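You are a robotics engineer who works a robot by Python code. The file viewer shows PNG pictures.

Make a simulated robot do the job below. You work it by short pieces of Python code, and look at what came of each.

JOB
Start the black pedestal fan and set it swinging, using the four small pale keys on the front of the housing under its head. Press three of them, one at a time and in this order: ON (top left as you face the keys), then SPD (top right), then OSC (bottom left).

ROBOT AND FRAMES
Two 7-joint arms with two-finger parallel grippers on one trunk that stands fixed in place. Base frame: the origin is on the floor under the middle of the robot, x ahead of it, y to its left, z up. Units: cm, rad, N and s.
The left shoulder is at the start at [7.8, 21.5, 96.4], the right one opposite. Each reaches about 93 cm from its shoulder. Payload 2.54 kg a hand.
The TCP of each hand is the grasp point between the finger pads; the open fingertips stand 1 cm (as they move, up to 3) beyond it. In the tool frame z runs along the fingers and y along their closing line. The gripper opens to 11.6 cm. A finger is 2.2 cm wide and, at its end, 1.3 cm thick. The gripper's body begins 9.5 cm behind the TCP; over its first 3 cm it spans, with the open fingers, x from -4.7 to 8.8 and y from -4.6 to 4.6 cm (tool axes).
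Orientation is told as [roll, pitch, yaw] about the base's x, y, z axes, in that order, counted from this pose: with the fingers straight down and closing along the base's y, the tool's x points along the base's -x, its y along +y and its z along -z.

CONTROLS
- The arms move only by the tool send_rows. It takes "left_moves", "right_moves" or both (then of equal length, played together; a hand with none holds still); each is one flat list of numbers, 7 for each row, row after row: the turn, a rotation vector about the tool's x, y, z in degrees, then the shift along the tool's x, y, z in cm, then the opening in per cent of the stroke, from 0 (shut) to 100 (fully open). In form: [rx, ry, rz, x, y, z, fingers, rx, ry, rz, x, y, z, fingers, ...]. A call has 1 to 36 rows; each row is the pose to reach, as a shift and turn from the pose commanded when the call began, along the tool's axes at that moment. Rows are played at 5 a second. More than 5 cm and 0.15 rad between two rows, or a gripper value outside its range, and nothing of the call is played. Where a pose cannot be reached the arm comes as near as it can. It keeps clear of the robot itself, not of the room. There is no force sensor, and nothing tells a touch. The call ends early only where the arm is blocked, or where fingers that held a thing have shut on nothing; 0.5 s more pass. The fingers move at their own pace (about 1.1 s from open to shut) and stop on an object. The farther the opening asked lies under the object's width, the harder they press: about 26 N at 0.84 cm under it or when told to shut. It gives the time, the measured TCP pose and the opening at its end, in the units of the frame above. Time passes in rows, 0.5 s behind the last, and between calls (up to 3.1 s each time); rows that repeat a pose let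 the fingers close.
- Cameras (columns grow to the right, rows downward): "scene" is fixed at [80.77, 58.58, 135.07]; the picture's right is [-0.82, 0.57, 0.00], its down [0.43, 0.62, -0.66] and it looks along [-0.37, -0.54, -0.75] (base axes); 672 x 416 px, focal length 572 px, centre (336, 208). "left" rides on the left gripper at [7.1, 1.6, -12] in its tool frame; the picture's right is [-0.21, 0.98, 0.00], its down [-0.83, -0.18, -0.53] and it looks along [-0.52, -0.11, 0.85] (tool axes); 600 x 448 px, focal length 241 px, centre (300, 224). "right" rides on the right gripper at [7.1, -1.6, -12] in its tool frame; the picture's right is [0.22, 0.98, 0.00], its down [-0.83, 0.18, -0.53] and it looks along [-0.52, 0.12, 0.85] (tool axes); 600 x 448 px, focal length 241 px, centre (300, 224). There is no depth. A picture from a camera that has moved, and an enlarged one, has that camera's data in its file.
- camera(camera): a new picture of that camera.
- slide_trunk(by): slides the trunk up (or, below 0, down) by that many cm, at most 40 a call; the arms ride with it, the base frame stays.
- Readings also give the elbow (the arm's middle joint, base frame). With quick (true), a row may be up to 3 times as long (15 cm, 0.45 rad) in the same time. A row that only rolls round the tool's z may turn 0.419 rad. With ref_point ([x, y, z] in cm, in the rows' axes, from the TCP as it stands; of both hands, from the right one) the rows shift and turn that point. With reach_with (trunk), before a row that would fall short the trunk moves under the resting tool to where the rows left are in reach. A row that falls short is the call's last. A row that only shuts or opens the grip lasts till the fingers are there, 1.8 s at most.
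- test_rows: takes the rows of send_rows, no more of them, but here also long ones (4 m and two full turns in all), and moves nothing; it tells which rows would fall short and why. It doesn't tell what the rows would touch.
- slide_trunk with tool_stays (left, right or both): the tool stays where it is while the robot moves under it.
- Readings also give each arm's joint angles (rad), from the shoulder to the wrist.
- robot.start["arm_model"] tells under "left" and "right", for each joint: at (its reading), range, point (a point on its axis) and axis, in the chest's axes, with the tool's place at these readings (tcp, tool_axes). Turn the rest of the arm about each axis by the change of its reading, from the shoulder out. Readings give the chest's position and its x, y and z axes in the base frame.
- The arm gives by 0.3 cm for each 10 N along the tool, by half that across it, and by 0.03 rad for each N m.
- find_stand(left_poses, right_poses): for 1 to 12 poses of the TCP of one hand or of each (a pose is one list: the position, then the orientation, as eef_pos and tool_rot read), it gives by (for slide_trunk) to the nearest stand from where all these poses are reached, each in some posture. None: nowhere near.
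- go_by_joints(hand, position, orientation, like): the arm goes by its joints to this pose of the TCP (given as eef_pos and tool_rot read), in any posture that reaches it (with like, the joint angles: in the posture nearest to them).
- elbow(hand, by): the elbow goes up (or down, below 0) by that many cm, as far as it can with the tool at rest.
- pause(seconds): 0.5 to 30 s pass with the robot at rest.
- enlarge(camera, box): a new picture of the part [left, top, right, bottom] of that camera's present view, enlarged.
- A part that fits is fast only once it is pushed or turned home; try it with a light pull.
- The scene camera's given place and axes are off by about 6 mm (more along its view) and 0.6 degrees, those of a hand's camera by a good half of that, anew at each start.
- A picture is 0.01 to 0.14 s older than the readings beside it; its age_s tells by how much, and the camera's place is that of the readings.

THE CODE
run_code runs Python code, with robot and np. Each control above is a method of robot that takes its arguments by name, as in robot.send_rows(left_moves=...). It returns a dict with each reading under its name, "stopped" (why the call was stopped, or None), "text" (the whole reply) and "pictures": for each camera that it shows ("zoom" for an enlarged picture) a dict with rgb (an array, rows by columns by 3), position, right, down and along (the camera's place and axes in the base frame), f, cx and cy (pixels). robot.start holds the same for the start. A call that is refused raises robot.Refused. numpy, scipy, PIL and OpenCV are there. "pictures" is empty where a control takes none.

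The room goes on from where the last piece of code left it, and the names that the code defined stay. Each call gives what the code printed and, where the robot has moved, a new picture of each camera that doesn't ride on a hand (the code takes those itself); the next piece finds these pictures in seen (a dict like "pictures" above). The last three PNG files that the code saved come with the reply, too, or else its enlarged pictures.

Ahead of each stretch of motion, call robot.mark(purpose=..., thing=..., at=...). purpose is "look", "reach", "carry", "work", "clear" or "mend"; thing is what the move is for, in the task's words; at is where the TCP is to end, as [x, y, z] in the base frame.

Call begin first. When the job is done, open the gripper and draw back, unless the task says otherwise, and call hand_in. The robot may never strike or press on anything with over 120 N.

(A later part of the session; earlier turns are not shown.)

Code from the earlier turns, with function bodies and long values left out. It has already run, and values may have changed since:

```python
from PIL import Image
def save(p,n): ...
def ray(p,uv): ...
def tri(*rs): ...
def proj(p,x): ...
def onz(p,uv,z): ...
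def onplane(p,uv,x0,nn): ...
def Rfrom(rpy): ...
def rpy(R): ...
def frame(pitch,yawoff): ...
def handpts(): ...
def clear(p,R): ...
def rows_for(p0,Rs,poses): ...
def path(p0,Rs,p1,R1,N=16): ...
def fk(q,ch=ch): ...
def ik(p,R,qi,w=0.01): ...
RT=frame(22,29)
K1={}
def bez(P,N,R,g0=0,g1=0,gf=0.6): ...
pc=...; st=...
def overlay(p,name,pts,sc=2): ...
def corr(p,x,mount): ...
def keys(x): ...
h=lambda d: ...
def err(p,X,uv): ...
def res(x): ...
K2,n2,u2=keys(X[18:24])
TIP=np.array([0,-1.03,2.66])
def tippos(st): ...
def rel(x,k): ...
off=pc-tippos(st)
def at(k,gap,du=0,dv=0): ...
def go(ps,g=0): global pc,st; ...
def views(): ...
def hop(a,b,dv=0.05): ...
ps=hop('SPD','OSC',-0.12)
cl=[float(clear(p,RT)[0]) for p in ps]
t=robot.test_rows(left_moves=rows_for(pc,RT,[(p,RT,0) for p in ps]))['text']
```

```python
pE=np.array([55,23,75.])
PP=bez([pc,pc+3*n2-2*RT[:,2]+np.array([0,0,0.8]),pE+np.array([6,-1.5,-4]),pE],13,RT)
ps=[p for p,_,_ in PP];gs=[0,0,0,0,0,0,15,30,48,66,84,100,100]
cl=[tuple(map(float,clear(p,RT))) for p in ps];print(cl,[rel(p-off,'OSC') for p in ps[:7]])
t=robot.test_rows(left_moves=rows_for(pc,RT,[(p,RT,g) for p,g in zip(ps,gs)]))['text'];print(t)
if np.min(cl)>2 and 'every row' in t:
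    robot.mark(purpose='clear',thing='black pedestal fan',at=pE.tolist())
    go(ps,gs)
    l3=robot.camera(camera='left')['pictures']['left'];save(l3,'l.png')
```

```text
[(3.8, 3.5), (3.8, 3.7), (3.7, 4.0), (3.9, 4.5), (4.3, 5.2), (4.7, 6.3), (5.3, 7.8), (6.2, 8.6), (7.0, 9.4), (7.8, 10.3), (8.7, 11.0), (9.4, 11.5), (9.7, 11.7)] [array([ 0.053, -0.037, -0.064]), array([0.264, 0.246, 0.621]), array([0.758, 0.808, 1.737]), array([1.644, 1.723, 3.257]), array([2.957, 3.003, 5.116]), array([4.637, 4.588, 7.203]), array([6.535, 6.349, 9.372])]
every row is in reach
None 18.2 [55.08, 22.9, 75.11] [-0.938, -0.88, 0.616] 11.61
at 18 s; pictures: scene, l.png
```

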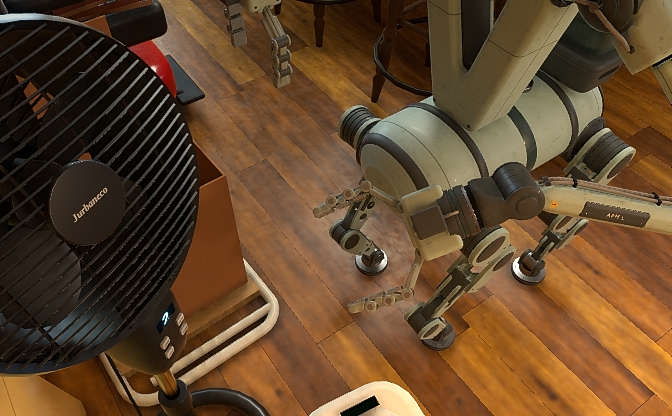

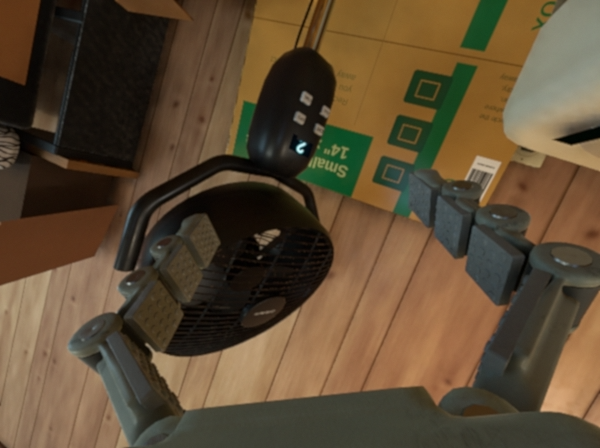

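```python
fr=[robot.camera(camera='scene')['pictures']['scene']['rgb'][:,:260]]
for i in range(2):
    robot.pause(seconds=1.0);fr.append(robot.camera(camera='scene')['pictures']['scene']['rgb'][:,:260])
Image.fromarray(np.hstack(fr)).save('a.png')
save(robot.enlarge(camera='scene',box=[120,298,224,362])['pictures']['zoom'],'b.png')
```

```text
at 22 s; pictures: scene, a.png, b.png
```

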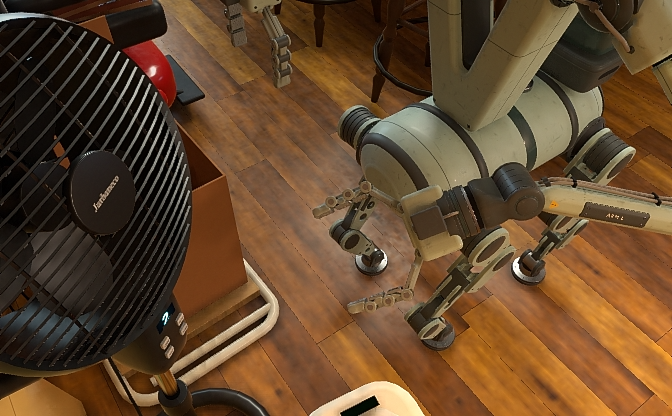

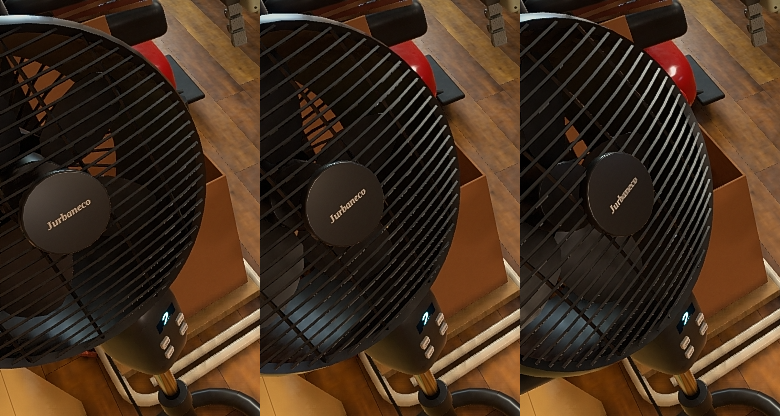

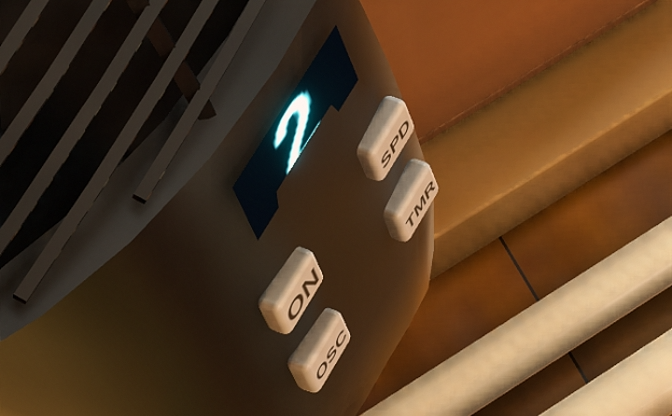

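Request:
hand_in()

```text
Handed in.
```

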